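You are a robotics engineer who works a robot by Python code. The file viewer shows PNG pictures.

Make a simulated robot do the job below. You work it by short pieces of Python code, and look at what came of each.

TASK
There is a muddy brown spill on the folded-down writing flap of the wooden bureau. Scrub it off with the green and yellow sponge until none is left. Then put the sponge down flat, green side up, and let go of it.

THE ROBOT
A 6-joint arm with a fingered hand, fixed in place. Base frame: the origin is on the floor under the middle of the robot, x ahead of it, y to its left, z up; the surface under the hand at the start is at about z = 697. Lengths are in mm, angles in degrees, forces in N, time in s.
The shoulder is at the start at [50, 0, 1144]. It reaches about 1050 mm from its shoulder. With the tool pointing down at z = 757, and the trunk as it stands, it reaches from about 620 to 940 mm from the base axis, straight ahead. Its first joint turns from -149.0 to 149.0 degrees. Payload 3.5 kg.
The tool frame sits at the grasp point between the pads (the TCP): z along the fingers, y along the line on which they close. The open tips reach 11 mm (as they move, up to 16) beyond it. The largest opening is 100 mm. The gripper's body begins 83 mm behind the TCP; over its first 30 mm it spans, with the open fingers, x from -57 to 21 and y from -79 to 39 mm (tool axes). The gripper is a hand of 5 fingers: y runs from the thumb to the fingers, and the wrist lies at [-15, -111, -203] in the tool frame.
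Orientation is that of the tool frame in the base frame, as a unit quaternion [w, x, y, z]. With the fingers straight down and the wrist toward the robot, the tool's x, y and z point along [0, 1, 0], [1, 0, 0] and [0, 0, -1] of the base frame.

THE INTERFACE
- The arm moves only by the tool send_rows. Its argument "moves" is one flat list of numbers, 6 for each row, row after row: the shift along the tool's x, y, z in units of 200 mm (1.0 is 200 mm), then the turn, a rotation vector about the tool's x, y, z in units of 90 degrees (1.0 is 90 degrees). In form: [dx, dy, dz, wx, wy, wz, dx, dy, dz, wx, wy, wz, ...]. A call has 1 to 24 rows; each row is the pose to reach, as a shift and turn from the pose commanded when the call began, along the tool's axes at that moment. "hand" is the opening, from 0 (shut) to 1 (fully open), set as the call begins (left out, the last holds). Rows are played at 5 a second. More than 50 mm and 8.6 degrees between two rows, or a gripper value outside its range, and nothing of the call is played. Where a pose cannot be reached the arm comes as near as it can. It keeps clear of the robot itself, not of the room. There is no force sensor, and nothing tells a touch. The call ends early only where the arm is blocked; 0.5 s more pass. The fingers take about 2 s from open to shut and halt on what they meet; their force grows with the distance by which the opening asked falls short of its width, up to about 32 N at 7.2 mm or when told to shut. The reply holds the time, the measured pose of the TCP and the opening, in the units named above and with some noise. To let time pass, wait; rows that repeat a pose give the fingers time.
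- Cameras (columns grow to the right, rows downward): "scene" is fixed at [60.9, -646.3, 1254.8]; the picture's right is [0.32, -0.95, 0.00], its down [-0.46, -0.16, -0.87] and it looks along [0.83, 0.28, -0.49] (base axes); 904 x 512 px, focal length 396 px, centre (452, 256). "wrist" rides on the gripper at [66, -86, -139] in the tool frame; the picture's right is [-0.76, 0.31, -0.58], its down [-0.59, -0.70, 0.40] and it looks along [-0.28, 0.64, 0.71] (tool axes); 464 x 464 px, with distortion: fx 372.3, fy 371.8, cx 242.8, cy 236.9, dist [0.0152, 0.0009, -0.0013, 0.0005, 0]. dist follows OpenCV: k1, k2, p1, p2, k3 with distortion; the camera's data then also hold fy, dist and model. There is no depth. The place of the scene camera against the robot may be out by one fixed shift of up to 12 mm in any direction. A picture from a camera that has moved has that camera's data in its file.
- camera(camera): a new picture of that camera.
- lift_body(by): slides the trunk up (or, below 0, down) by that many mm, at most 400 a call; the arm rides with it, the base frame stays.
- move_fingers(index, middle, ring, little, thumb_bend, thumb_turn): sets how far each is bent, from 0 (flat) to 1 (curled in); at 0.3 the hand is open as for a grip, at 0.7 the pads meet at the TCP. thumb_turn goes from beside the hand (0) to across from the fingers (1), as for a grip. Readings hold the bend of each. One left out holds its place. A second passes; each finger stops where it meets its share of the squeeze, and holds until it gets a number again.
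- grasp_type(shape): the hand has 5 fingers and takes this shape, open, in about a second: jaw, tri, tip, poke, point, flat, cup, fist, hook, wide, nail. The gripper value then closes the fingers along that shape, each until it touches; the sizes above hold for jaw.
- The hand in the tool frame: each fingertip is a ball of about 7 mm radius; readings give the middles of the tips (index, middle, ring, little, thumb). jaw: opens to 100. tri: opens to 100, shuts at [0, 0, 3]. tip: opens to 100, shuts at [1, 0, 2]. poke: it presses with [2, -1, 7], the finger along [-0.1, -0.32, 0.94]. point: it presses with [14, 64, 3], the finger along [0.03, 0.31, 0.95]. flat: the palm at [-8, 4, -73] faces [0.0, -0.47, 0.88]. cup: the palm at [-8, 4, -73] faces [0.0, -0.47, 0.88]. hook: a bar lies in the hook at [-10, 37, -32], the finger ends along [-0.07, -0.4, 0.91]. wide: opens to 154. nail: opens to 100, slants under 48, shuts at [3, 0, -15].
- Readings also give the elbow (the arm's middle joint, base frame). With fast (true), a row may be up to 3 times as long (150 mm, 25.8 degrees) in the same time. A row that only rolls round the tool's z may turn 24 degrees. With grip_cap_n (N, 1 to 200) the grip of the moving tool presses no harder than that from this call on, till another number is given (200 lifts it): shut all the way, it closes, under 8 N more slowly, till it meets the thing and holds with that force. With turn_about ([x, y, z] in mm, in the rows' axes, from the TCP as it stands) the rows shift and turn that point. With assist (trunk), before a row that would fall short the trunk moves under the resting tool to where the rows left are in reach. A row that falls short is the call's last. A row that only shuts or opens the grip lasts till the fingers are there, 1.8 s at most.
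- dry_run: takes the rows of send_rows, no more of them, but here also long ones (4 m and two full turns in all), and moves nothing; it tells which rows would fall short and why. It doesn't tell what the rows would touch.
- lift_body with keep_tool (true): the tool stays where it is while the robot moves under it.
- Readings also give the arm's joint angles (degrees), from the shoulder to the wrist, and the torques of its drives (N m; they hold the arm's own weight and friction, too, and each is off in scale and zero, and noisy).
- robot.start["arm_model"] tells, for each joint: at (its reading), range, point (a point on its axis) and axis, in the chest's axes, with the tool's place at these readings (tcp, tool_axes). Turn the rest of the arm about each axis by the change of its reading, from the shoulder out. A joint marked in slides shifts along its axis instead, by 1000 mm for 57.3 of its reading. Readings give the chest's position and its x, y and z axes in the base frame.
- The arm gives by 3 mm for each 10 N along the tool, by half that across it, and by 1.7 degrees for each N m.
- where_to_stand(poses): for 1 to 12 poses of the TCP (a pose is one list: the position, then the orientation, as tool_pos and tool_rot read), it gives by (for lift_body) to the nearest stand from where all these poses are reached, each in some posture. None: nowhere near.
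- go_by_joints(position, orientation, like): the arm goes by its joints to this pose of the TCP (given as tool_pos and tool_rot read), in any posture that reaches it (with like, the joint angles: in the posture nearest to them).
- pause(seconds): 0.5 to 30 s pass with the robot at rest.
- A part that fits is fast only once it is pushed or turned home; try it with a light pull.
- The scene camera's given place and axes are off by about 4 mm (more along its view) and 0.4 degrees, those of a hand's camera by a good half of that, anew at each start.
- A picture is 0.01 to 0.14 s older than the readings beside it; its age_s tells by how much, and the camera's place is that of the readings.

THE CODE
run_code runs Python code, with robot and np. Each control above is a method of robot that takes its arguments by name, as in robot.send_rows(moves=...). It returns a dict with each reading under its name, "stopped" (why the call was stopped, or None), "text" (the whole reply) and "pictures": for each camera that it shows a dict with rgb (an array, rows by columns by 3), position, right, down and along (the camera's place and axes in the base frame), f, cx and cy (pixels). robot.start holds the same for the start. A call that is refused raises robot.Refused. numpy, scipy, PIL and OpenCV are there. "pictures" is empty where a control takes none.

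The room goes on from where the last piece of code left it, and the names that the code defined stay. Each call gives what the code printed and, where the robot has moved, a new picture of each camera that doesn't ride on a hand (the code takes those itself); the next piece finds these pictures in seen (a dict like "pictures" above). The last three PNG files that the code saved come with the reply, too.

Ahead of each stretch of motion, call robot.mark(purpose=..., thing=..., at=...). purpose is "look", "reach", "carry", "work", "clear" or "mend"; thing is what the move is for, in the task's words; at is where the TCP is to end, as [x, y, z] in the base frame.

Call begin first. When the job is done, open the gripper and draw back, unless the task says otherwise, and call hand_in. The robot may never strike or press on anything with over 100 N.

Request:
begin()

```text
The code runs in /workdir/runs/start0.
time: 0.0
tool_pos: [201.3, -497.3, 962.6]
tool_rot: [0.0, 0.707, 0.707, 0.0]
opening: 100.0
shape: jaw
bend: [0.3, 0.3, 0.3, 0.3, 0.3, 0.98]
fingertips: [[6.3, 55.1, -0.2], [-11.1, 56.4, 4.3], [-28.4, 57.4, -0.1], [-43.1, 53.5, -20.6], [0.5, -57.0, 3.2]]
joint angles: [85.3, 92.3, 0.0, 2.0, 36.8, -89.1, -84.9]
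joint torques: [-1.54, 16.83, -0.41, 1.13, 0.85, 0.15, -0.07]
elbow: [83.0, -412.6, 1160.7]
trunk travel left (down, up): [-639.0, 71.0]
chest position: [-1.7, -0.3, 1143.7]
chest axes: [[1.0, 0.0004, 0.0017], [-0.0004, 1.0, 0.0005], [-0.0017, -0.0005, 1.0]]
at 0 s; pictures: scene
```

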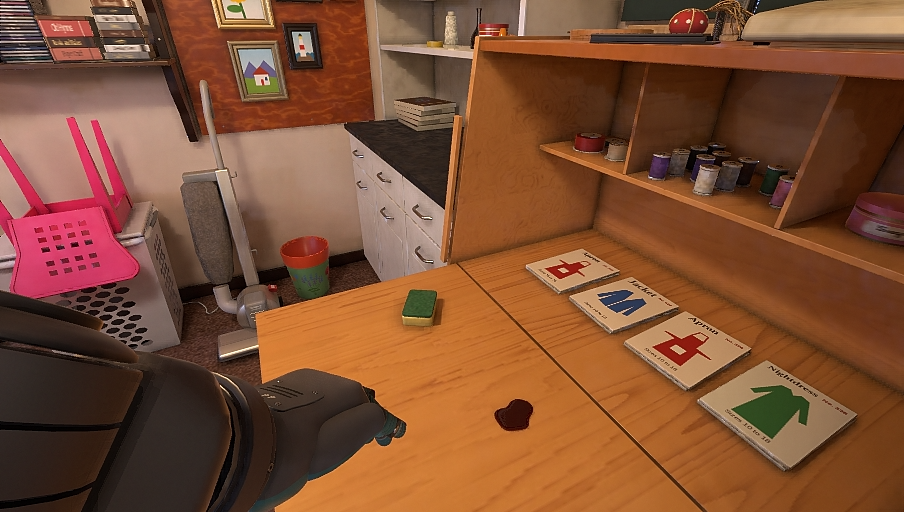

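```python
import numpy as np, json
from PIL import Image
s=robot.start
for k,v in s.items():
    if k not in('pictures',): print(k, v)
print(s['pictures'].keys())
for k,p in s['pictures'].items():
    print(k,{a:b for a,b in p.items() if a!='rgb'})
r=robot.camera(camera='wrist')
print(r['text'])
p=r['pictures']['wrist']; print({a:b for a,b in p.items() if a!='rgb'})
Image.fromarray(p['rgb']).resize((928,928),Image.LANCZOS).save('w0.png')
r=robot.camera(camera='scene')
S0=r['pictures']['scene']
im=Image.fromarray(S0['rgb'])
im.crop((370,260,470,350)).resize((1000,900),Image.BICUBIC).save('s_sponge.png')
im.crop((465,375,565,455)).resize((1000,800),Image.BICUBIC).save('s_spill.png')
```

```text
stopped None
text time: 0.0
tool_pos: [201.3, -497.3, 962.6]
tool_rot: [0.0, 0.707, 0.707, 0.0]
opening: 100.0
shape: jaw
bend: [0.3, 0.3, 0.3, 0.3, 0.3, 0.98]
fingertips: [[6.3, 55.1, -0.2], [-11.1, 56.4, 4.3], [-28.4, 57.4, -0.1], [-43.1, 53.5, -20.6], [0.5, -57.0, 3.2]]
joint angles: [85.3, 92.3, 0.0, 2.0, 36.8, -89.1, -84.9]
joint torques: [-1.54, 16.83, -0.41, 1.13, 0.85, 0.15, -0.07]
elbow: [83.0, -412.6, 1160.7]
trunk travel left (down, up): [-639.0, 71.0]
chest position: [-1.7, -0.3, 1143.7]
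chest axes: [[1.0, 0.0004, 0.0017], [-0.0004, 1.0, 0.0005], [-0.0017, -0.0005, 1.0]]
time 0.0
tool_pos [201.3, -497.3, 962.6]
tool_rot [0.0, 0.707, 0.707, 0.0]
opening 100.0
shape jaw
bend [0.3, 0.3, 0.3, 0.3, 0.3, 0.98]
fingertips [[6.3, 55.1, -0.2], [-11.1, 56.4, 4.3], [-28.4, 57.4, -0.1], [-43.1, 53.5, -20.6], [0.5, -57.0, 3.2]]
joint angles [85.3, 92.3, 0.0, 2.0, 36.8, -89.1, -84.9]
joint torques [-1.54, 16.83, -0.41, 1.13, 0.85, 0.15, -0.07]
elbow [83.0, -412.6, 1160.7]
trunk travel left (down, up) [-639.0, 71.0]
chest position [-1.7, -0.3, 1143.7]
chest axes [[1.0, 0.0004, 0.0017], [-0.0004, 1.0, 0.0005], [-0.0017, -0.0005, 1.0]]
arm_model {'at': [85.34, 92.31, 0.0, 1.96, 36.83, -89.06, -84.91], 'range': [[-147.0, 147.0], [38.0, 138.0], [0.0, 0.0], [0.0, 19.0], [-164.0, 164.0], [-115.0, 115.0], [-172.0, 172.0]], 'point': [[51.7, 0.5, -129.8], [52.0, 0.6, 0.2], [81.2, -358.0, 14.8], [85.6, -412.0, 17.0], [85.6, -412.0, 17.0], [93.8, -511.6, 21.1], [132.8, -511.6, -30.9]], 'axis': [[-0.0017, -0.0005, -1.0], [-0.9967, -0.0813, 0.0017], [0.0, 0.0, 0.0], [0.0813, -0.9959, 0.0406], [0.0813, -0.9959, 0.0406], [-0.7969, -0.0894, -0.5975], [0.5999, -0.0001, -0.8001]], 'slides': [False, False, False, True, False, False, False], 'tcp': [204.5, -496.7, -182.1], 'tool_axes': [[-0.0004, 1.0, -0.0005], [1.0, 0.0004, -0.0024], [-0.0024, -0.0005, -1.0]]}
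dict_keys(['scene', 'wrist'])
scene {'position': array([  60.9, -646.3, 1254.8]), 'right': array([ 0.3209, -0.9471,  0.    ]), 'down': array([-0.4603, -0.1559, -0.874 ]), 'along': array([ 0.8278,  0.2804, -0.486 ]), 'f': 396.5, 'cx': 452.0, 'cy': 256.0, 'age_s': 0.09}
wrist {'position': array([ 114.7, -430.7, 1101.4]), 'right': array([ 0.3072, -0.7575,  0.576 ]), 'down': array([-0.7017, -0.5892, -0.4006]), 'along': array([ 0.6429, -0.2811, -0.7125]), 'f': 372.3, 'cx': 242.8, 'cy': 236.9, 'fy': 371.8, 'dist': array([ 0.0152,  0.0009, -0.0013,  0.0005,  0.    ]), 'model': 'radial', 'age_s': 0.1}
taken
{'position': array([ 114.7, -430.7, 1101.4]), 'right': array([ 0.3072, -0.7575,  0.576 ]), 'down': array([-0.7017, -0.5892, -0.4006]), 'along': array([ 0.6429, -0.2811, -0.7125]), 'f': 372.3, 'cx': 242.8, 'cy': 236.9, 'fy': 371.8, 'dist': array([ 0.0152,  0.0009, -0.0013,  0.0005,  0.    ]), 'model': 'radial', 'age_s': 0.1}
at 0 s; pictures: w0.png, s_sponge.png, s_spill.png
```

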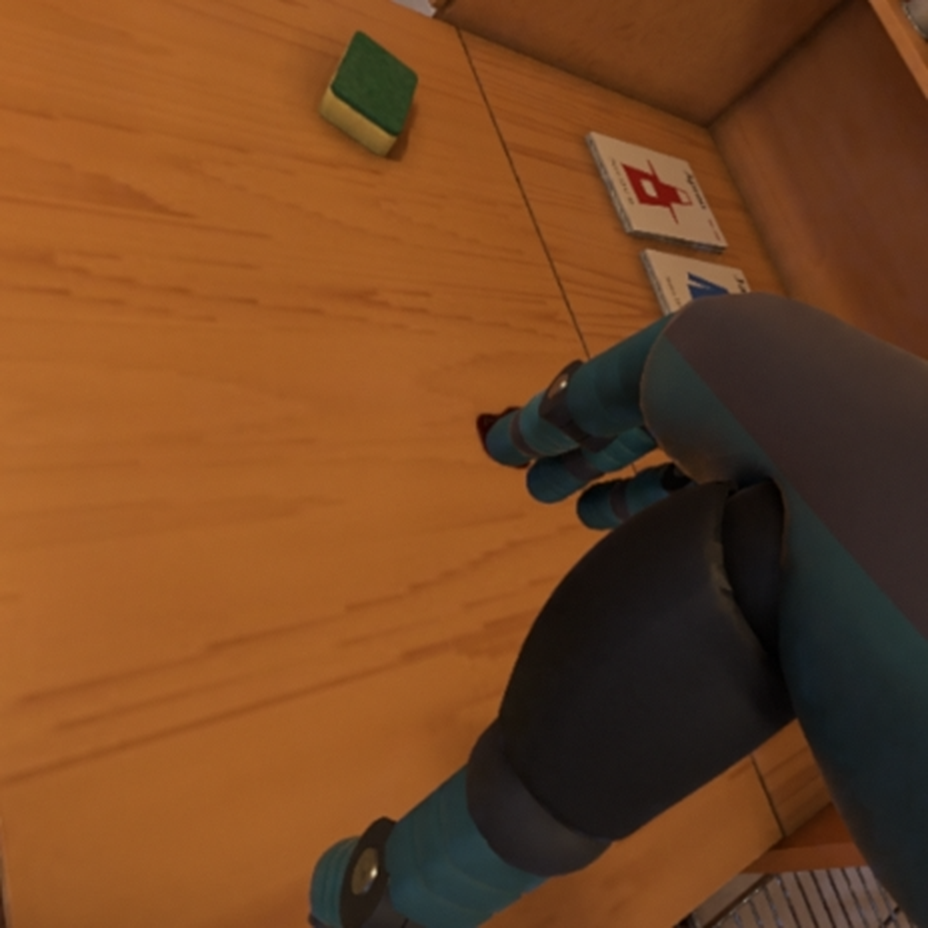

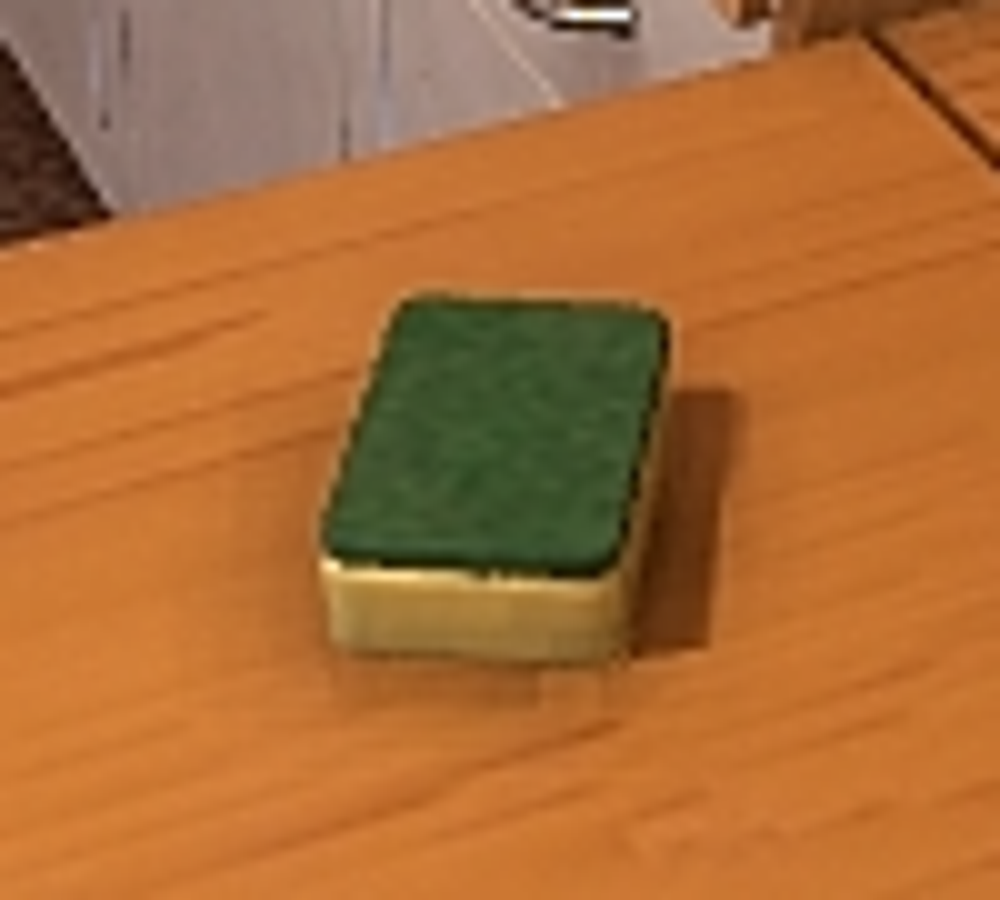

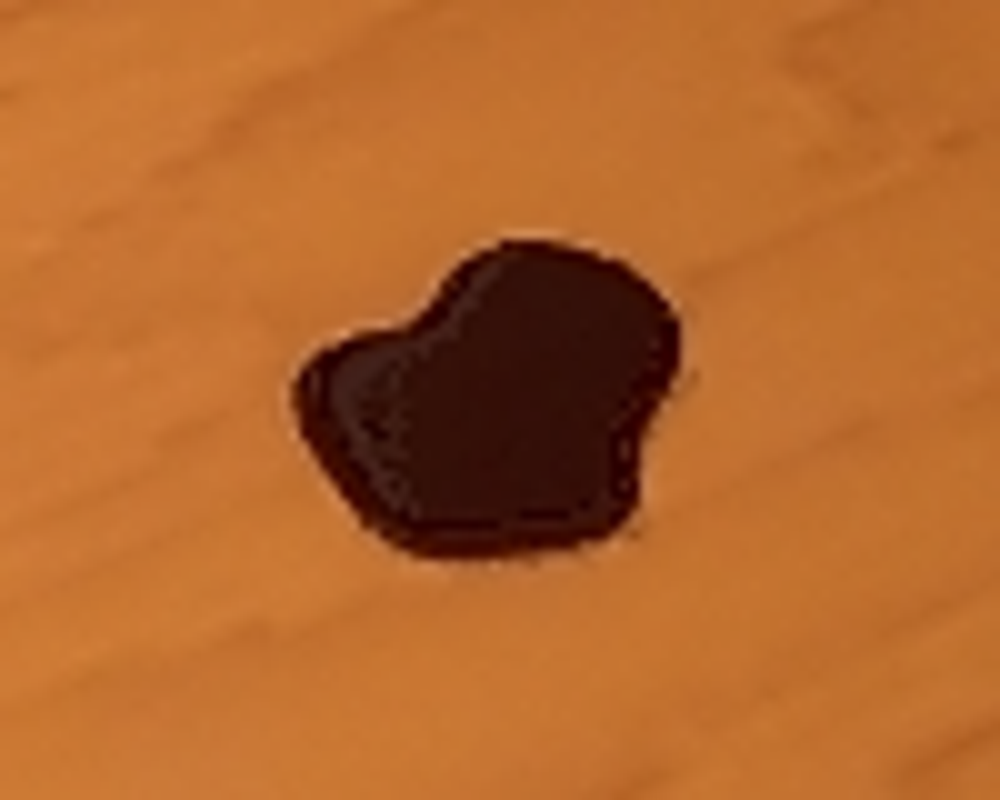

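```python
import cv2
from scipy.spatial.transform import Rotation as Rot
W0=p
def ray(c,u,v):
    if 'dist' in c:
        K=np.array([[c['f'],0,c['cx']],[0,c['fy'],c['cy']],[0,0,1]])
        x,y=cv2.undistortPoints(np.array([[[u,v]]],float),K,np.array(c['dist'],float))[0,0]
    else:
        x,y=(u-c['cx'])/c['f'],(v-c['cy'])/c['f']
    d=x*np.array(c['right'])+y*np.array(c['down'])+np.array(c['along'])
    return np.array(c['position'],float),d/np.linalg.norm(d)
def onz(c,u,v,z):
    o,d=ray(c,u,v); return o+d*(z-o[2])/d[2]
def tri(*rays):
    A=np.zeros((3,3));b=np.zeros(3)
    for o,d in rays:
        M=np.eye(3)-np.outer(d,d);A+=M;b+=M@o
    x=np.linalg.solve(A,b)
    return x,[np.linalg.norm(np.cross(x-o,d)) for o,d in rays]
def proj(c,P):
    P=np.atleast_2d(np.array(P,float))-np.array(c['position'])
    X=np.stack([P@c['right'],P@c['down'],P@c['along']],1)
    if 'dist' in c:
        K=np.array([[c['f'],0,c['cx']],[0,c['fy'],c['cy']],[0,0,1]])
        return cv2.projectPoints(X,np.zeros(3),np.zeros(3),K,np.array(c['dist'],float))[0][:,0]
    return np.stack([c['cx']+c['f']*X[:,0]/X[:,2],c['cy']+c['f']*X[:,1]/X[:,2]],1)
np.set_printoptions(precision=1,suppress=True)
sp={'FL':(370+40.3,260+29.3),'FR':(370+67.8,260+30.7),'NR':(370+61.5,260+58),'NL':(370+31.5,260+55.5)}
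wp={'FL':(358/2,28/2),'FR':(421/2,75/2),'NR':(398/2,139/2),'NL':(327/2,88/2)}
for k in sp:
    print(k,tri(ray(S0,*sp[k]),ray(W0,*wp[k])), onz(S0,*sp[k],727), onz(W0,*wp[k],727))
print('bottom',onz(S0,370+33,260+65,697),onz(S0,370+62.5,260+66.5,697))
for uv in [(29,39),(41,33),(52,24),(68,34),(64,50),(45,56)]:
    print('spill',onz(S0,465+uv[0],375+uv[1],697))
for n,uv in dict(corner=(256,313),hingeL=(457,263),hinge2=(705,511),edge=(262,381),book1=(527,266),book2=(570,298),book3=(625,343),book3b=(686,390),book4=(698,402),book4b=(785,470)).items():
    print(n,onz(S0,*uv,697))
print('hinge',tri(ray(S0,457,263),ray(W0,458/2,27/2)))
print('book1',tri(ray(S0,526,265),ray(W0,590/2,132/2)))
print('book1b',tri(ray(S0,621,270),ray(W0,727/2,246/2)))
Image.fromarray(W0['rgb']).crop((140,0,240,100)).resize((1000,1000),Image.BICUBIC).save('w_sponge.png')
Image.fromarray(S0['rgb']).resize((1808,1024),Image.BICUBIC).save('s_big.png')
```

```text
FL (array([ 770.7, -301.6,  729. ]), [np.float64(0.15080530324737093), np.float64(0.15080530324725094)]) [ 773.6 -300.1  727. ] [ 774. -301.  727.]
FR (array([ 789.6, -363.9,  727. ]), [np.float64(0.3551263136546657), np.float64(0.3551263136546086)]) [ 789.1 -364.2  727. ] [ 790.2 -363.6  727. ]
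NR (array([ 691. , -386.2,  724.9]), [np.float64(0.7412615149654045), np.float64(0.7412615149654171)]) [ 687.5 -387.8  727. ] [ 689. -386.  727.]
NL (array([ 679.6, -320.8,  723.3]), [np.float64(0.36841132802518023), np.float64(0.36841132802534365)]) [ 674.8 -323.3  727. ] [ 674.7 -321.6  727. ]
bottom [ 679.8 -322.6  697. ] [ 695.9 -386.   697. ]
spill [ 514.5 -567.4  697. ]
spill [ 533.1 -584.   697. ]
spill [ 558.3 -598.3  697. ]
spill [ 545.9 -628.2  697. ]
spill [ 511.8 -626.8  697. ]
spill [ 490.6 -599.6  697. ]
corner [610.8  15.9 697. ]
hingeL [ 977.2 -350.7  697. ]
hinge2 [ 452.9 -872.1  697. ]
edge [ 448.3 -144.5  697. ]
book1 [1023.7 -539.4  697. ]
book2 [ 904.  -663.6  697. ]
book3 [ 774.3 -783.8  697. ]
book3b [ 676.  -882.8  697. ]
book4 [ 652.9 -898.1  697. ]
book4b [ 555.3 -995.3  697. ]
hinge (array([ 982.9, -349.2,  692.8]), [np.float64(0.7347507524033756), np.float64(0.7347507524035158)])
book1 (array([1028.7, -536.5,  695.1]), [np.float64(1.5625954773332693), np.float64(1.562595477333267)])
book1b (array([1107.6, -789.2,  682.8]), [np.float64(1.5084051577545337), np.float64(1.5084051577543716)])
at 0 s; pictures: w_sponge.png, s_big.png
```

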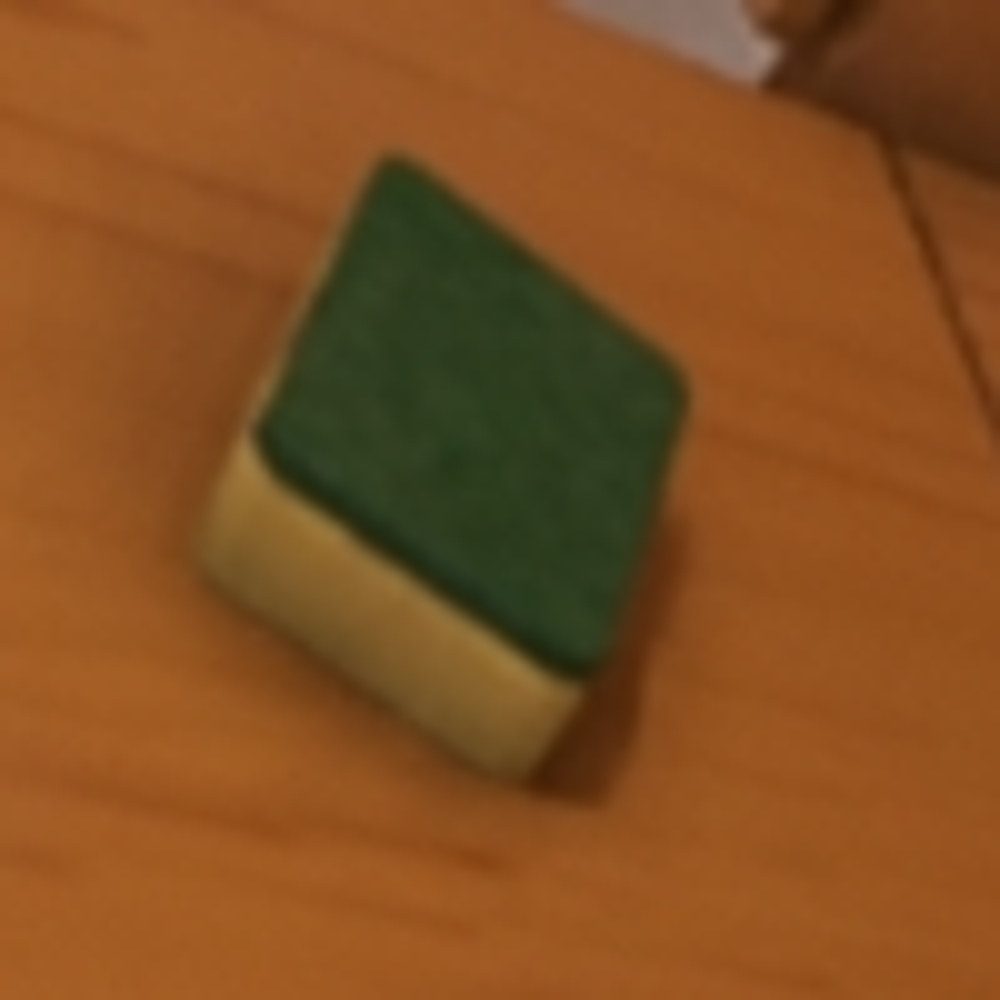

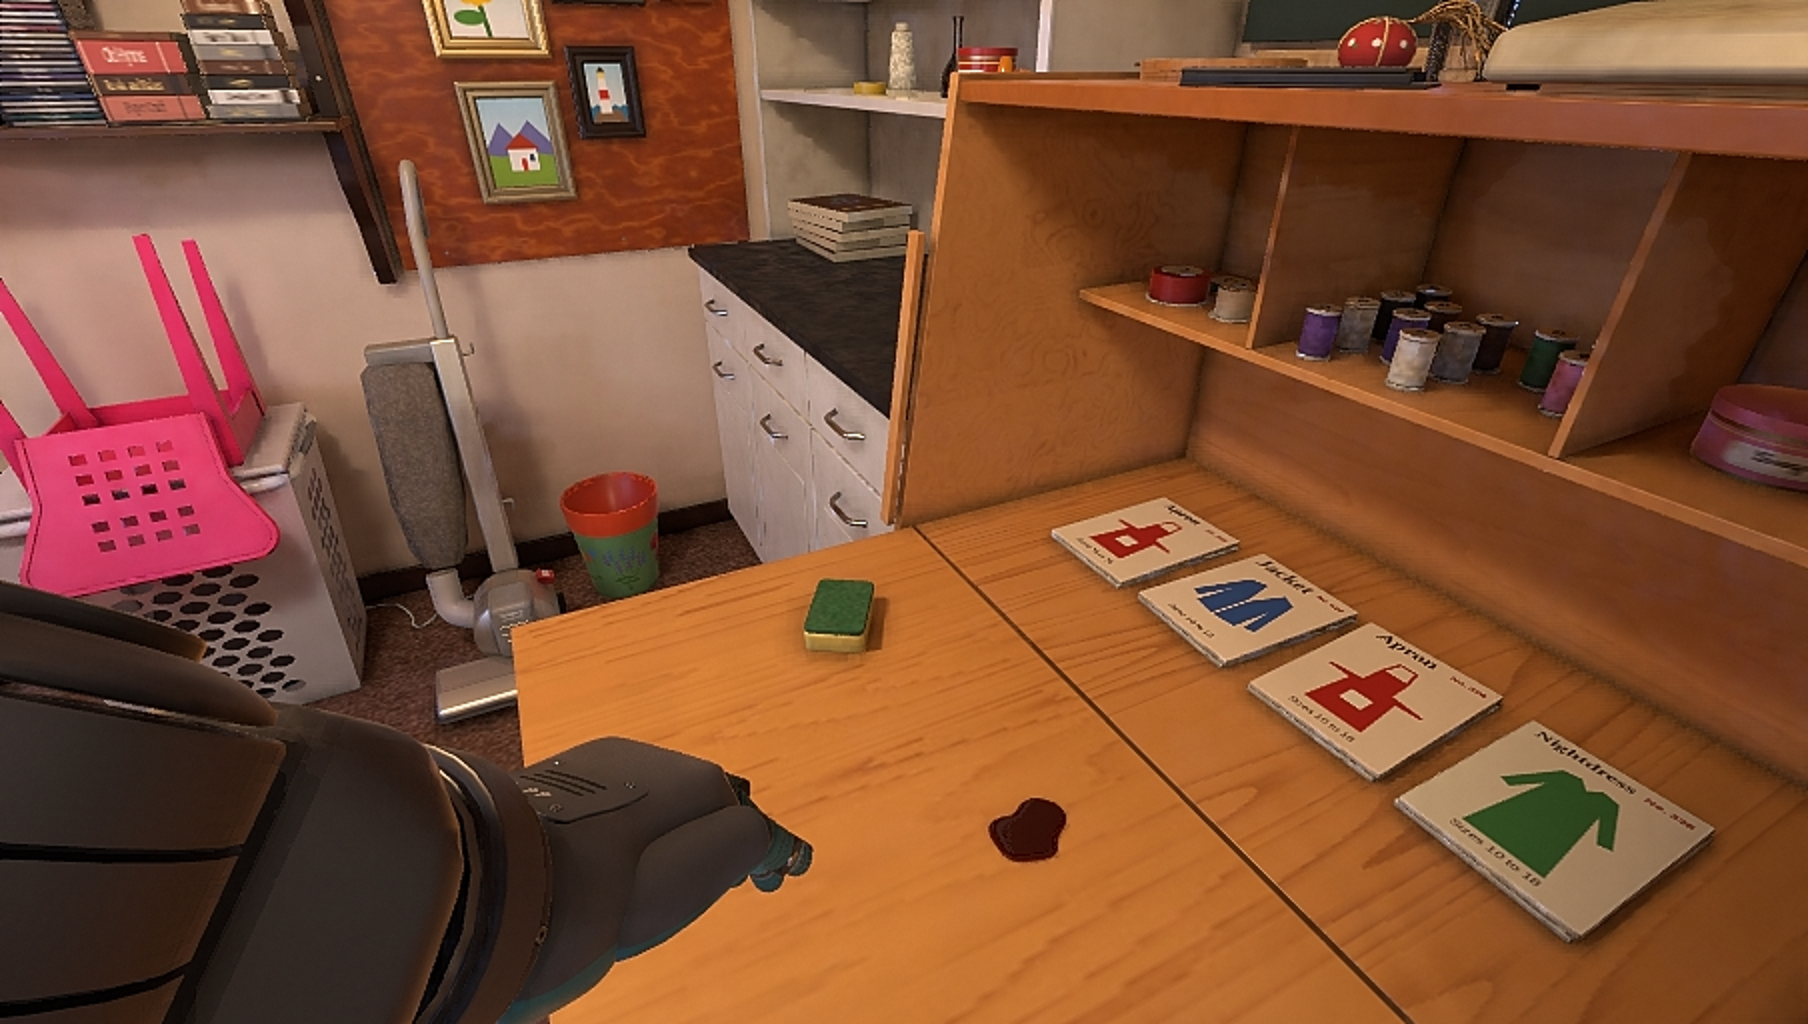

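```python
def Ryaw(yaw):
    a=np.radians(yaw); y=np.array([np.cos(a),np.sin(a),0]); z=np.array([0,0,-1.]); x=np.cross(y,z)
    return np.stack([x,y,z],1)
def quat(R):
    q=Rot.from_matrix(R).as_quat(); return [q[3],q[0],q[1],q[2]]
def Rq(q): return Rot.from_quat([q[1],q[2],q[3],q[0]]).as_matrix()
CMD={'p':np.array(s['tool_pos'],float),'R':Ryaw(0)}
def rows(poses):
    out=[]
    for P,R in poses:
        out+=list(CMD['R'].T@(np.array(P,float)-CMD['p'])/200)+list(Rot.from_matrix(CMD['R'].T@R).as_rotvec()/(np.pi/2))
    return [float(x) for x in out]
def chk(poses):
    pp,RR=CMD['p'],CMD['R'];m=0;a=0
    for P,R in poses:
        m=max(m,np.linalg.norm(np.array(P)-pp));a=max(a,np.degrees(Rot.from_matrix(RR.T@R).magnitude()));pp,RR=np.array(P),R
    return len(poses),m,a
def show(r):
    R=Rq(r['tool_rot'])
    print('t',r['time'],'stopped',r['stopped'],'pos',r['tool_pos'],'err',np.array(r['tool_pos'])-CMD['p'],'roterr',np.degrees(Rot.from_matrix(R@CMD['R'].T).as_rotvec()),'open',r['opening'])
    print(' joints',r['joint angles'],'tq',r['joint torques'],'chest',r.get('chest position'))
    print(' tips',r['fingertips'],r['bend'])
def go(poses,**kw):
    r=robot.send_rows(moves=rows(poses),**kw)
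    CMD['p']=np.array(poses[-1][0],float);CMD['R']=poses[-1][1]
    show(r)
    if r['stopped']: print(r['text'])
    return r
def greenmask(c,roi=None):
    im=c['rgb'].astype(float); m=(im[...,1]>im[...,0]*1.0).astype(np.uint8)
    if roi: 
        mm=np.zeros_like(m);mm[roi[1]:roi[3],roi[0]:roi[2]]=1;m*=mm
    return m
def rectfit(c,roi,z):
    m=greenmask(c,roi); n,l,st,_=cv2.connectedComponentsWithStats(m); m=(l==1+np.argmax(st[1:,4])).astype(np.uint8)
    vs,us=np.nonzero(m); P=np.array([onz(c,u,v,z)[:2] for u,v in zip(us,vs)],np.float32)
    return cv2.minAreaRect(P),P.mean(0)
for z in (724,727,730):
    print(z,rectfit(S0,(395,280,445,330),z),rectfit(W0,(150,5,220,85),z))
yawG=-77.5
RG=Ryaw(yawG)
print(RG)
C=np.array([732,-343.])
pre=np.r_[C+8*RG[:2,0],795]
def ease(t): return t*t*(3-2*t)
N=19
def prof(N,ramp=0.25):
    t=(np.arange(N)+.5)/N; v=np.minimum(1,np.minimum(t,1-t)/ramp); v=np.sin(v*np.pi/2); return np.cumsum(v)/v.sum()
p0=CMD['p']
path=[]
for u in prof(16):
    P=p0+(pre-p0)*u; P[2]=p0[2]+(pre[2]-p0[2])*u**1.6
    path.append((P,Ryaw(yawG*u)))
print(chk(path))
print(robot.dry_run(moves=rows(path+[(np.r_[pre[:2],719],RG),(np.r_[pre[:2],760],RG),([525,-600,760],RG),([525,-600,715],RG),([470,-660,715],RG),([590,-540,715],RG)]))['text'])
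```

```text
724 (((734.7018432617188, -340.6029052734375), (98.5020523071289, 63.14683151245117), 13.319899559020996), array([ 732.2, -341.2], dtype=float32)) (((734.5372314453125, -342.2259216308594), (97.35505676269531, 61.91640853881836), 13.370174407958984), array([ 732.1, -341.9], dtype=float32))
727 (((730.8935546875, -342.3306579589844), (97.94530487060547, 62.78994369506836), 13.319899559020996), array([ 728.4, -342.9], dtype=float32)) (((729.6100463867188, -342.92919921875), (96.58116149902344, 61.42424774169922), 13.370208740234375), array([ 727.2, -342.6], dtype=float32))
730 (((727.0853271484375, -344.0584411621094), (97.38864135742188, 62.43305206298828), 13.319930076599121), array([ 724.6, -344.6], dtype=float32)) (((724.682861328125, -343.63250732421875), (95.80724334716797, 60.932044982910156), 13.370159149169922), array([ 722.3, -343.3], dtype=float32))
[[ 1.   0.2  0. ]
 [ 0.2 -1.   0. ]
 [ 0.   0.  -1. ]]
(16, np.float64(46.12883519960294), np.float64(5.904388119663352))
would fall short: row 4, 5, 6, 7, 8, 9, 10 (row 4: joint 3 at its end (1 is at the shoulder); short by 21.0 mm and 3.0 degrees; another posture of the arm reaches the last pose; with assist the robot looks for a place from which the rows are in reach)
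fingertips at the last pose, as now bent (base frame): [[609.0, -592.0, 714.0], [593.0, -598.0, 710.0], [576.0, -601.0, 714.0], [560.0, -601.0, 735.0], [578.0, -483.0, 711.0]]
at 0 s; pictures: scene
```

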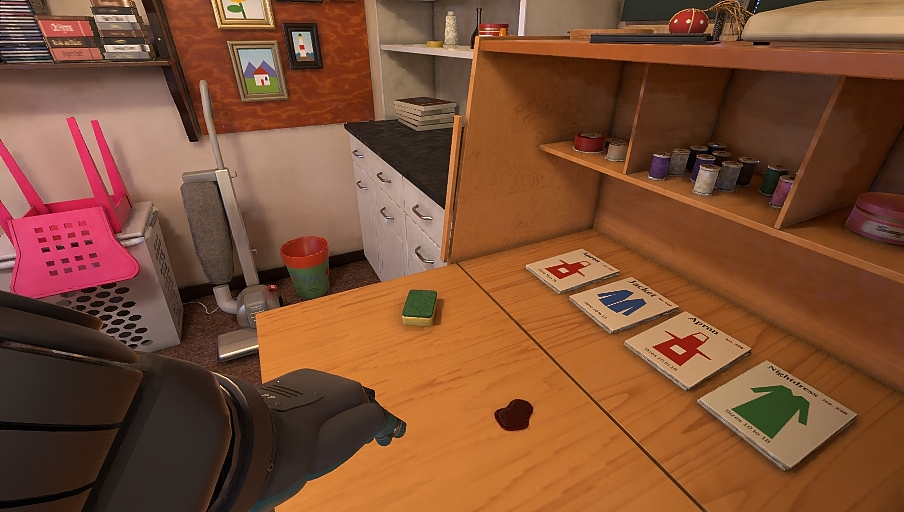

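```python
yawG=-76.8; RG=Ryaw(yawG)
C=np.array([732,-342.])
pre=np.r_[C+8*RG[:2,0],790]
def bez(ctrl,u):
    c=[np.array(x,float) for x in ctrl]
    while len(c)>1: c=[a+(b-a)*u for a,b in zip(c[:-1],c[1:])]
    return c[0]
def arclen(ctrl,us):
    t=np.linspace(0,1,400);P=np.array([bez(ctrl,x) for x in t]);L=np.r_[0,np.cumsum(np.linalg.norm(np.diff(P,axis=0),axis=1))]
    return [bez(ctrl,np.interp(u*L[-1],L,t)) for u in us]
us=prof(17)
for c1,c2 in [([400,-560,950],[720,-400,900]),([400,-600,950],[700,-440,900])]:
    path=[(P,Ryaw(yawG*u)) for P,u in zip(arclen([p0,c1,c2,pre],us),us)]
    print(chk(path))
    print(robot.dry_run(moves=rows(path+[(np.r_[pre[:2],719],RG),(np.r_[pre[:2],760],RG),([525,-600,760],RG),([525,-600,715],RG),([470,-660,715],RG),([590,-540,715],RG)]))['text'])
```

```text
(17, np.float64(44.7949277894545), np.float64(5.509306275496685))
every row is in reach
fingertips at the last pose, as now bent (base frame): [[609.0, -592.0, 714.0], [593.0, -598.0, 710.0], [577.0, -602.0, 714.0], [561.0, -601.0, 735.0], [578.0, -483.0, 711.0]]
(17, np.float64(45.82030888595668), np.float64(5.509306275496685))
every row is in reach
fingertips at the last pose, as now bent (base frame): [[609.0, -592.0, 714.0], [593.0, -598.0, 710.0], [577.0, -602.0, 714.0], [561.0, -601.0, 735.0], [578.0, -483.0, 711.0]]
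at 0 s; pictures: scene
```

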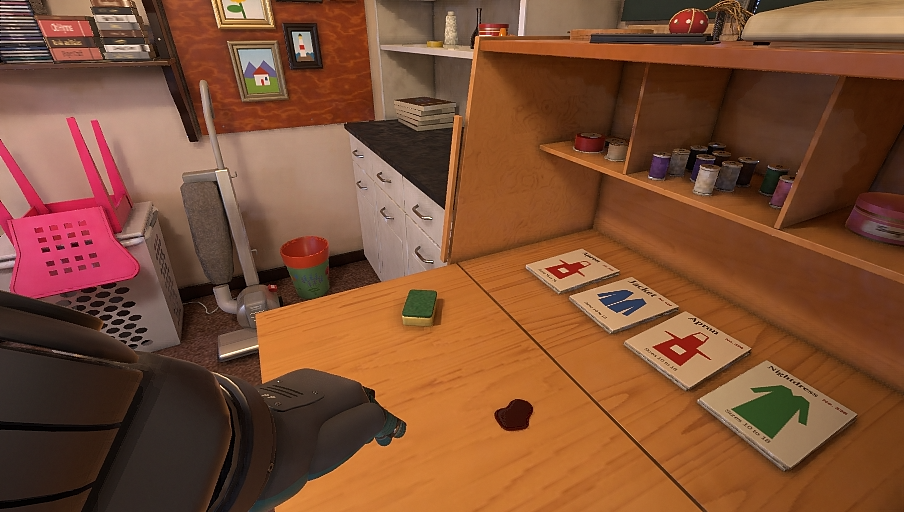

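```python
path=[(P,Ryaw(yawG*u)) for P,u in zip(arclen([p0,[400,-560,950],[720,-400,900],pre],us),us)]
robot.mark(purpose='reach',thing='green and yellow sponge',at=[float(pre[0]),float(pre[1]),720.])
r=go(path,hand=1.0)
W1=robot.camera(camera='wrist')['pictures']['wrist']
print({a:b for a,b in W1.items() if a!='rgb'})
Image.fromarray(W1['rgb']).resize((928,928),Image.LANCZOS).save('w1.png')
```

```text
t 3.9 stopped None pos [741.8, -340.0, 788.9] err [ 2.   0.2 -1.1] roterr [ 0.  -0.1  0.2] open 100.0
 joints [19.8, 77.5, 0.0, 13.1, -35.4, -60.4, 70.0] tq [-1.34, 21.82, -0.19, -9.12, -0.59, 0.55, -0.11] chest [-1.1, 0.6, 1143.4]
 tips [[6.3, 55.1, -0.2], [-11.1, 56.4, 4.3], [-28.4, 57.4, -0.1], [-43.1, 53.5, -20.6], [0.5, -57.0, 3.2]] [0.3, 0.3, 0.3, 0.3, 0.3, 0.98]
{'position': array([ 785.2, -241.1,  927.5]), 'right': array([-0.7, -0.5,  0.6]), 'down': array([-0.7,  0.5, -0.4]), 'along': array([-0.1, -0.7, -0.7]), 'f': 372.3, 'cx': 242.8, 'cy': 236.9, 'fy': 371.8, 'dist': array([ 0.,  0., -0.,  0.,  0.]), 'model': 'radial', 'age_s': 0.116}
at 4 s; pictures: scene, w1.png
```

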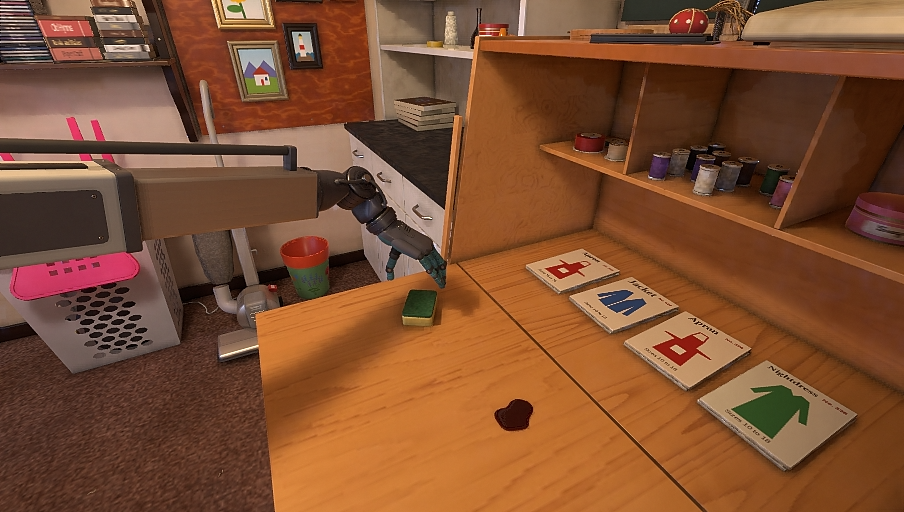

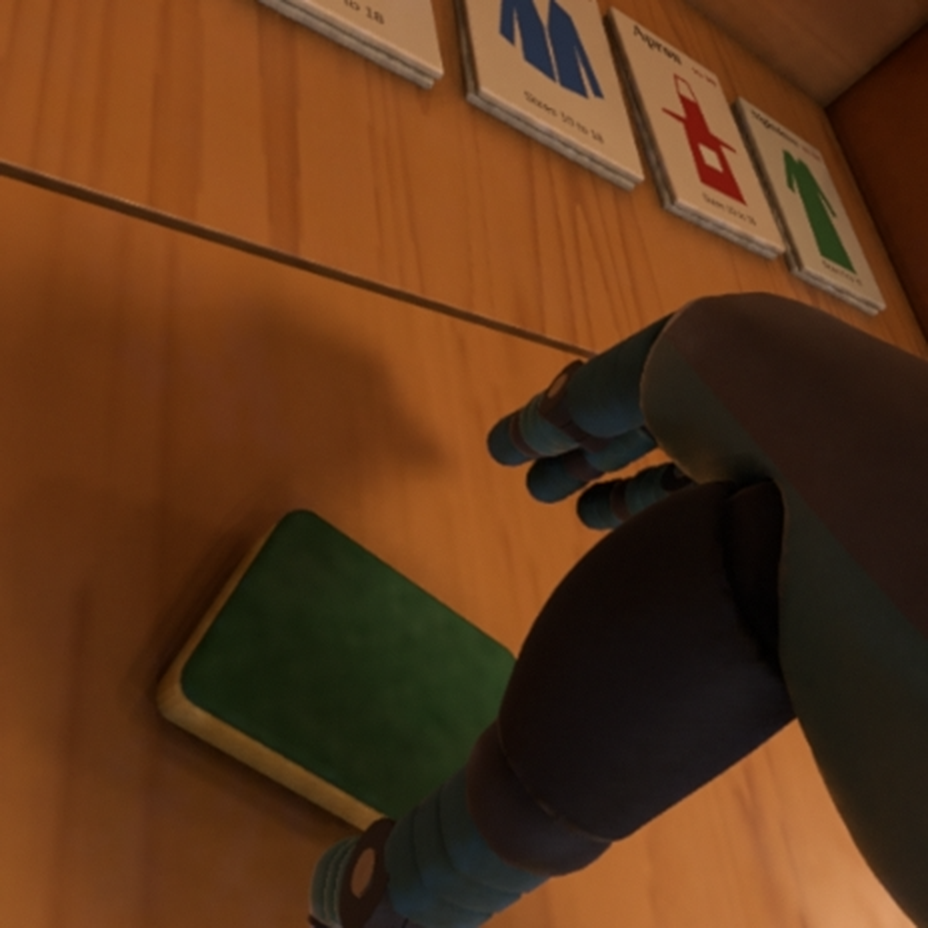

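```python
np.set_printoptions(precision=2,suppress=True)
Image.fromarray(W1['rgb']).crop((70,240,270,440)).resize((1000,1000),Image.BICUBIC).save('w1c.png')
RT=Rq(r['tool_rot']);PT=np.array(r['tool_pos'])
for z in (721,724,727,730):
    print(z,rectfit(W1,(70,240,262,420),z))
    for n,uv in dict(a=(298/2,503/2),b=(174/2,688/2),c=(515/2,657/2),d=(390/2,817/2)).items():
        P=onz(W1,*uv,z); print('  ',n,P,RT.T@(P-PT))
print('bottom',[RT.T@(onz(W1,*uv,697)-PT) for uv in [(160/2,712/2),(365/2,830/2)]])
# hinge line for height
for z in (690,694,697,700):
    A=[onz(W1,*uv,z) for uv in [(0,168/2),(295/2,262/2),(590/2,355/2)]]
    B=[onz(S0,*uv,z) for uv in [(457,263),(705,511)]]
    B2=[onz(W0,*uv,z) for uv in [(458/2,27/2),(588/2,358/2),(783/2,838/2)]]
    print(z,[round(a[0]-a[1],1) for a in A],[round(a[0]-a[1],1) for a in B],[round(a[0]-a[1],1) for a in B2])
```

```text
721 (((736.244873046875, -348.25640869140625), (94.04352569580078, 66.60990142822266), 13.08746337890625), array([ 740.91, -345.03], dtype=float32))
   a [ 788.46 -370.82  721.  ] [38.08 40.8  67.99]
   b [ 773.97 -305.74  721.  ] [ 39.12 -25.86  67.97]
   c [ 698.19 -391.14  721.  ] [-54.44  39.58  67.8 ]
   d [ 704.81 -321.13  721.  ] [-31.72 -26.96  67.83]
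724 (((736.9559936523438, -346.69964599609375), (92.67727661132812, 65.64221954345703), 13.087459564208984), array([ 741.56, -343.52], dtype=float32))
   a [ 788.41 -368.93  724.  ] [38.48 38.96 64.99]
   b [ 774.14 -304.8   724.  ] [ 39.5  -26.74  64.97]
   c [ 699.45 -388.96  724.  ] [-52.69  37.76  64.8 ]
   d [ 705.98 -319.97  724.  ] [-30.31 -27.82  64.83]
727 (((737.667236328125, -345.14288330078125), (91.31101989746094, 64.67453002929688), 13.087468147277832), array([ 742.2 , -342.01], dtype=float32))
   a [ 788.36 -367.05  727.  ] [38.88 37.11 61.99]
   b [ 774.3  -303.86  727.  ] [ 39.88 -27.61  61.97]
   c [ 700.72 -386.78  727.  ] [-50.95  35.93  61.81]
   d [ 707.15 -318.81  727.  ] [-28.9  -28.68  61.84]
730 (((738.37841796875, -343.586181640625), (89.94480895996094, 63.706809997558594), 13.08746337890625), array([ 742.84, -340.5 ], dtype=float32))
   a [ 788.31 -365.16  730.  ] [39.27 35.27 58.99]
   b [ 774.46 -302.92  730.  ] [ 40.27 -28.48  58.97]
   c [ 701.98 -384.6   730.  ] [-49.21  34.11  58.81]
   d [ 708.32 -317.64  730.  ] [-27.49 -29.54  58.84]
bottom [array([ 35.68, -26.27,  91.96]), array([-36.67, -27.  ,  91.82])]
690 [np.float64(1338.2), np.float64(1337.5), np.float64(1336.1)] [np.float64(1335.7), np.float64(1332.7)] [np.float64(1336.4), np.float64(1328.9), np.float64(1328.0)]
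694 [np.float64(1332.9), np.float64(1332.2), np.float64(1330.9)] [np.float64(1331.3), np.float64(1328.3)] [np.float64(1328.7), np.float64(1321.3), np.float64(1320.4)]
697 [np.float64(1329.0), np.float64(1328.3), np.float64(1327.0)] [np.float64(1327.9), np.float64(1324.9)] [np.float64(1323.0), np.float64(1315.6), np.float64(1314.7)]
700 [np.float64(1325.0), np.float64(1324.4), np.float64(1323.0)] [np.float64(1324.6), np.float64(1321.6)] [np.float64(1317.2), np.float64(1309.9), np.float64(1309.0)]
at 4 s; pictures: w1c.png
```

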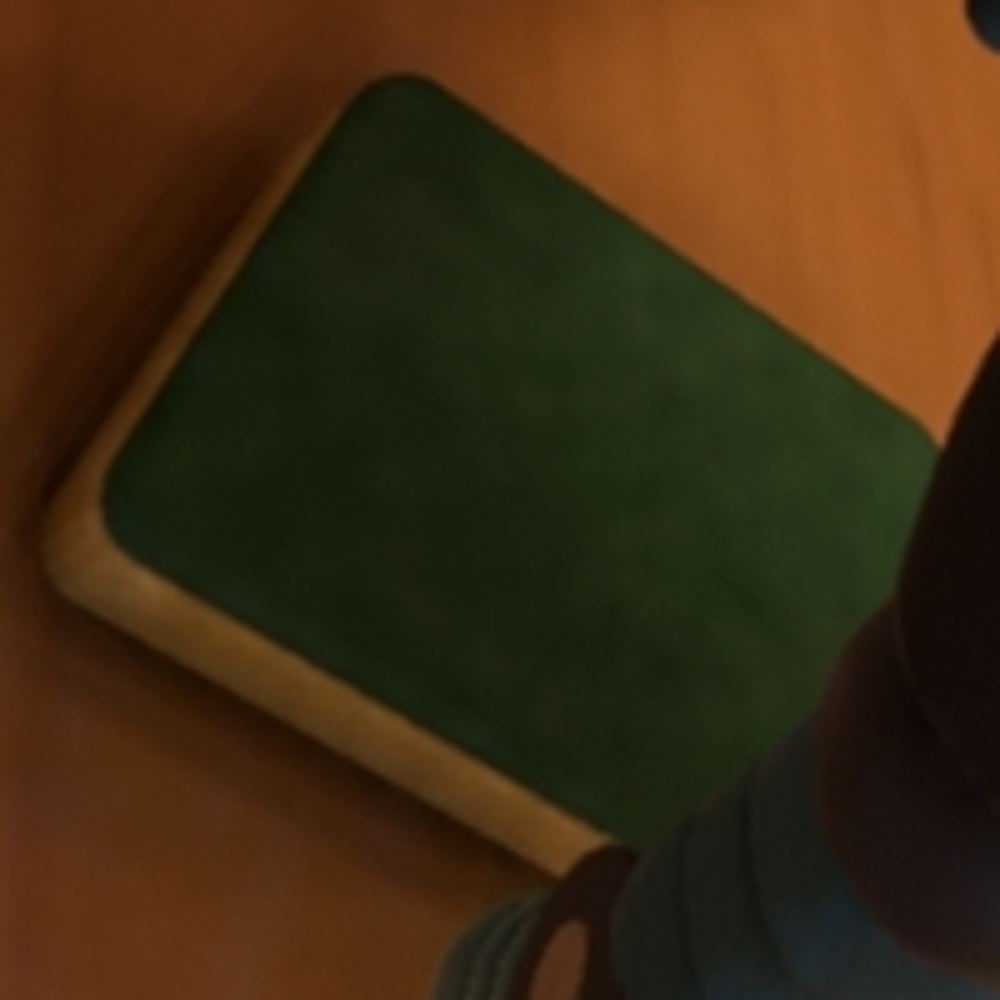

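```python
G=CMD['p']+RG@np.array([-2,4,0]); G[2]=721
pa=CMD['p'].copy()
path=[]
for u in prof(6,0.4):
    P=pa+(G-pa)*min(1,u*1.6); P[2]=pa[2]+(G[2]-pa[2])*u; path.append((P,RG))
print(chk(path),G)
robot.mark(purpose='reach',thing='green and yellow sponge',at=[float(x) for x in G])
r=go(path,hand=0.92)
r=go([(G,RG)],hand=0.0)
W2=robot.camera(camera='wrist')['pictures']['wrist']
Image.fromarray(W2['rgb']).resize((928,928),Image.LANCZOS).save('w2.png')
S2=robot.camera(camera='scene')['pictures']['scene']
Image.fromarray(S2['rgb']).crop((360,240,480,350)).resize((1080,990),Image.BICUBIC).save('s2.png')
```

```text
(6, np.float64(16.11076451521517), np.float64(1.2554151237541721e-14)) [ 738.75 -344.52  721.  ]
t 5.4 stopped None pos [738.9, -343.7, 720.3] err [ 0.15  0.82 -0.7 ] roterr [ 0.01 -0.11  0.24] open 94.1
 joints [20.2, 72.3, 0.0, 14.1, -37.2, -55.9, 73.2] tq [-1.47, 22.15, -0.33, -13.22, -0.61, 0.48, -0.07] chest [-1.1, 0.5, 1143.3]
 tips [[6.4, 52.2, 1.0], [-10.9, 52.4, 4.7], [-27.1, 53.5, 0.2], [-43.2, 50.9, -19.9], [-0.6, -52.8, 2.5]] [0.34, 0.33, 0.33, 0.34, 0.33, 0.98]
t 7.3 stopped None pos [738.8, -343.7, 720.5] err [ 0.05  0.82 -0.5 ] roterr [ 0.01 -0.11  0.24] open 57.5
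 joints [20.2, 72.3, 0.0, 14.1, -37.2, -55.9, 73.2] tq [-1.85, 22.25, -0.33, -12.68, -0.56, 0.43, -0.09] chest [-1.1, 0.6, 1143.4]
 tips [[6.3, 37.4, 4.0], [-11.4, 29.9, 4.3], [-26.6, 30.3, 1.3], [-43.1, 42.9, -15.4], [0.9, -41.1, 3.5]] [0.45, 0.52, 0.52, 0.43, 0.46, 0.99]
at 7 s; pictures: scene, w2.png, s2.png
```

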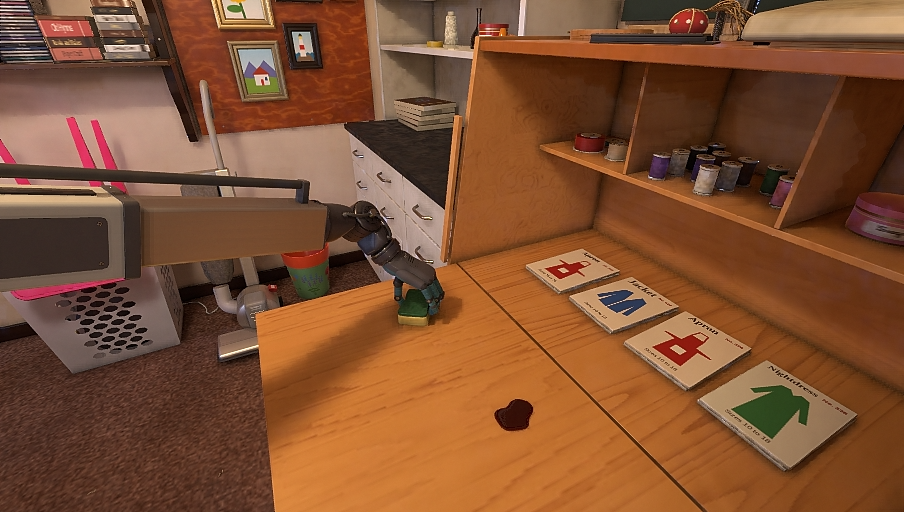

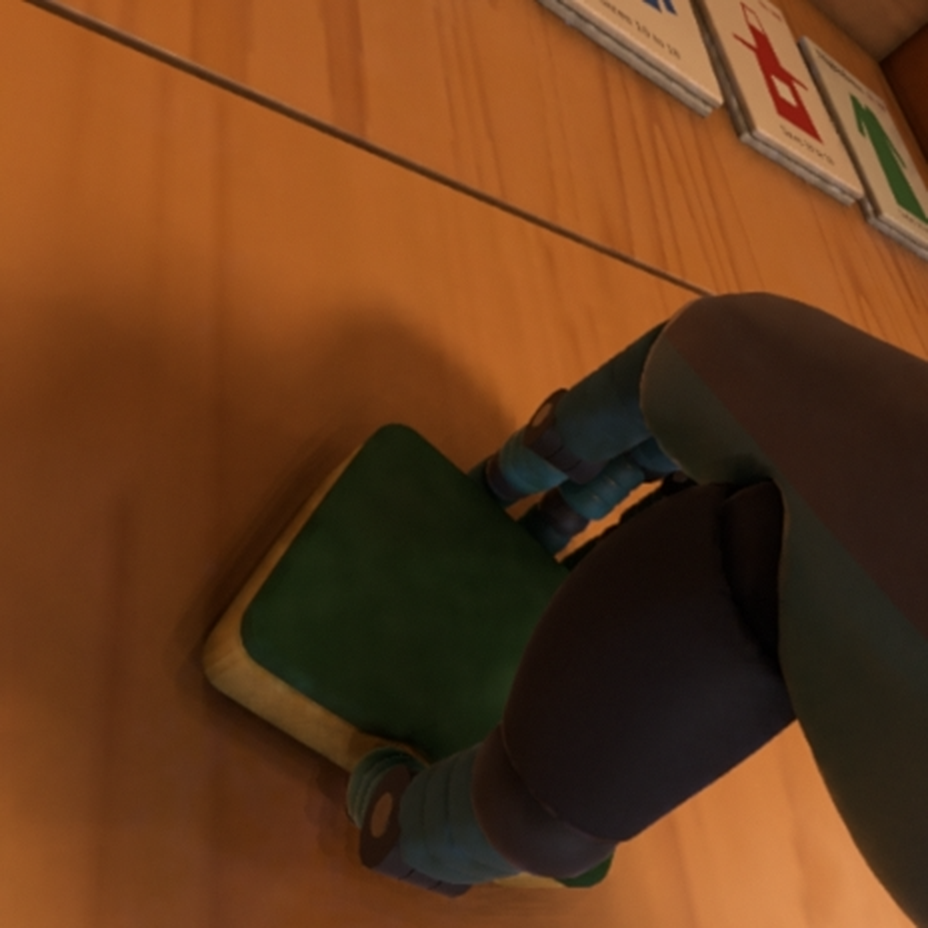

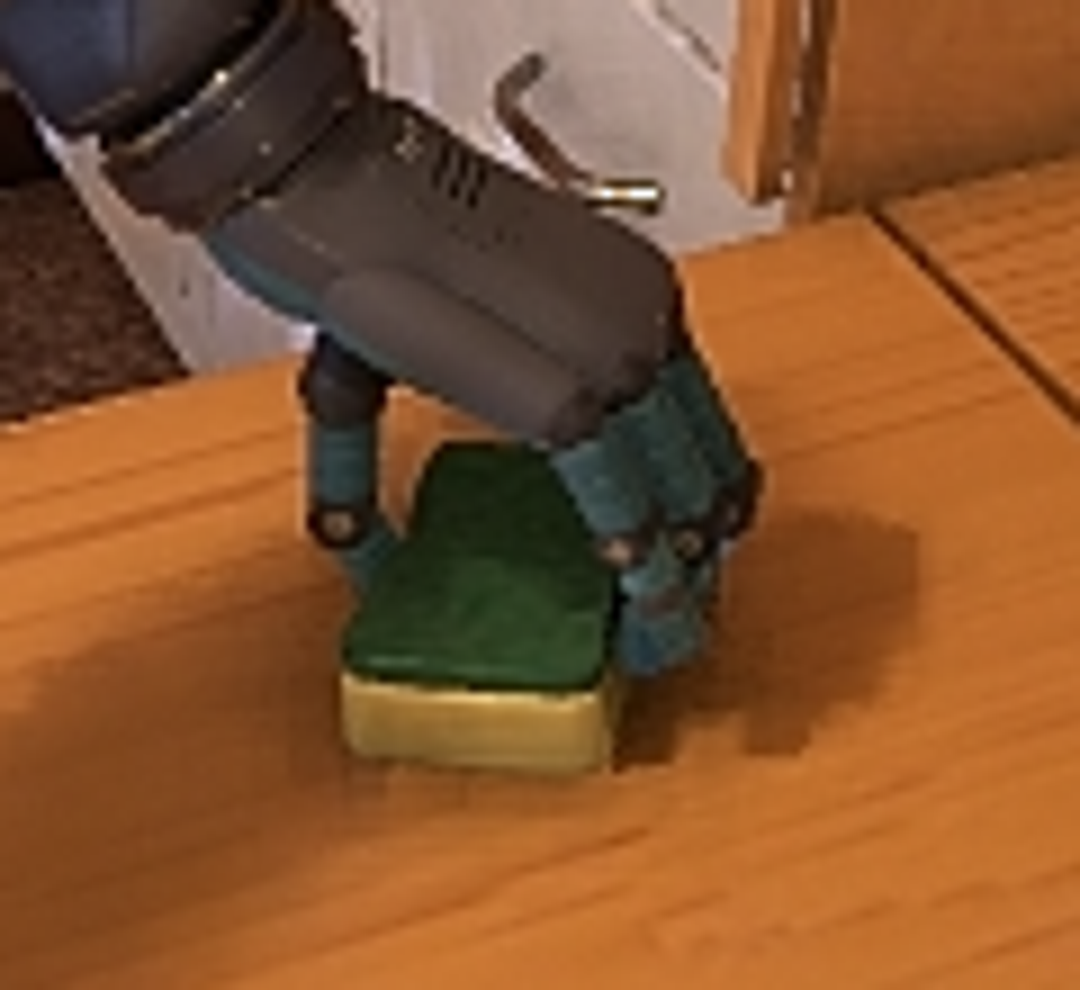

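```python
def intool(c,r,uv,zt):
    RT=Rq(r['tool_rot']);PT=np.array(r['tool_pos']);o,d=ray(c,*uv);o=RT.T@(o-PT);d=RT.T@d
    return o+d*(zt-o[2])/d[2]
rG=r
for n,uv in dict(a=(392/2,415/2),b=(232/2,645/2),c=(570/2,570/2),d=(600/2,890/2),e=(350/2,725/2)).items():
    print(n,intool(W2,r,uv,-6.5))
print('bottom',[intool(W2,r,uv,23.5) for uv in [(205/2,678/2),(345/2,770/2)]])
def spillmask(c,roi=(440,350,600,480)):
    im=c['rgb'].astype(float); m=((im[...,0]<120)&(im[...,1]<55)&(im[...,0]>im[...,1]*1.2)).astype(np.uint8)
    mm=np.zeros_like(m);mm[roi[1]:roi[3],roi[0]:roi[2]]=1
    return m*mm
m=spillmask(S0);vs,us_=np.nonzero(m);SP=np.array([onz(S0,u,v,697) for u,v in zip(us_,vs)])
SC=SP.mean(0);L=(SP-SC)@RG
print(len(SP),SC,L.min(0),L.max(0))
# scene camera offset: fingertips projected
RT=Rq(r['tool_rot']);PT=np.array(r['tool_pos'])
tips=np.array(r['fingertips'])@RT.T+PT
print((proj(S2,tips)-[360,240])*9, proj(W2,tips)*2)
```

```text
a [41.33 31.23 -6.5 ]
b [ 44.8  -35.48  -6.5 ]
c [-18.89  26.58  -6.5 ]
d [-48.85 -38.7   -6.5 ]
e [ 17.93 -36.68  -6.5 ]
bottom [array([ 41.07, -33.18,  23.5 ]), array([  3.6 , -34.85,  23.5 ])]
1055 [ 541.76 -613.25  697.  ] [-45.42 -50.85   0.  ] [150.19 129.61   0.  ]
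[[705.54 574.76]
 [667.29 615.77]
 [660.55 643.02]
 [701.84 631.7 ]
 [397.75 569.01]] [[485.47 498.01]
 [526.1  557.02]
 [574.85 583.68]
 [670.2  562.22]
 [386.62 794.93]]
at 7 s; pictures: none, as the robot has not moved
```

```python
n,l,st,_=cv2.connectedComponentsWithStats(m); m0=(l==1+np.argmax(st[1:,4])).astype(np.uint8)
vs,us_=np.nonzero(m0);SP=np.array([onz(S0,u,v,697) for u,v in zip(us_,vs)])
SC=SP.mean(0);L=(SP-SC)@RG
print(len(SP),SC,L.min(0),L.max(0))
SM=SC+RG@((L.min(0)+L.max(0))/2)
OFF=np.array([-6,-4,0.])
def tcp(dx,dy,z,R=RG):
    P=SM+RG@np.array([dx,dy,0])-R@OFF; P[2]=z; return P
print(SM,tcp(0,0,721))
H=tcp(0,-55,735)
ctrl=[G,G+[0,0,60],H+[15,20,45],H]
pts=arclen(ctrl,prof(11,0.35))
path=[(P,RG) for P in pts]
print(np.array(pts),chk(path))
print(robot.dry_run(moves=rows(path+[(tcp(0,-55,717),RG),(tcp(0,55,717),RG),(tcp(40,0,717),RG),(tcp(-40,0,717),RG)]))['text'])
```

```text
891 [ 523.5  -600.37  697.  ] [-30.58 -34.14   0.  ] [34.81 30.8   0.  ]
[ 525.18 -598.26  697.  ] [ 531.94 -600.79  721.  ]
[[ 737.56 -345.6   728.7 ]
 [ 725.87 -356.07  744.27]
 [ 702.8  -376.79  756.25]
 [ 674.56 -402.25  763.44]
 [ 645.67 -428.4   766.85]
 [ 616.75 -454.73  767.43]
 [ 587.97 -481.14  765.37]
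 [ 559.86 -507.25  760.2 ]
 [ 536.53 -529.44  751.69]
 [ 522.69 -543.39  741.03]
 [ 519.38 -547.24  735.  ]] (11, np.float64(39.11582299691417), 0)
every row is in reach
fingertips at the last pose, as now bent (base frame): [[508.0, -643.0, 712.0], [490.0, -640.0, 711.0], [474.0, -644.0, 715.0], [462.0, -660.0, 731.0], [486.0, -571.0, 713.0]]
at 7 s; pictures: scene
```

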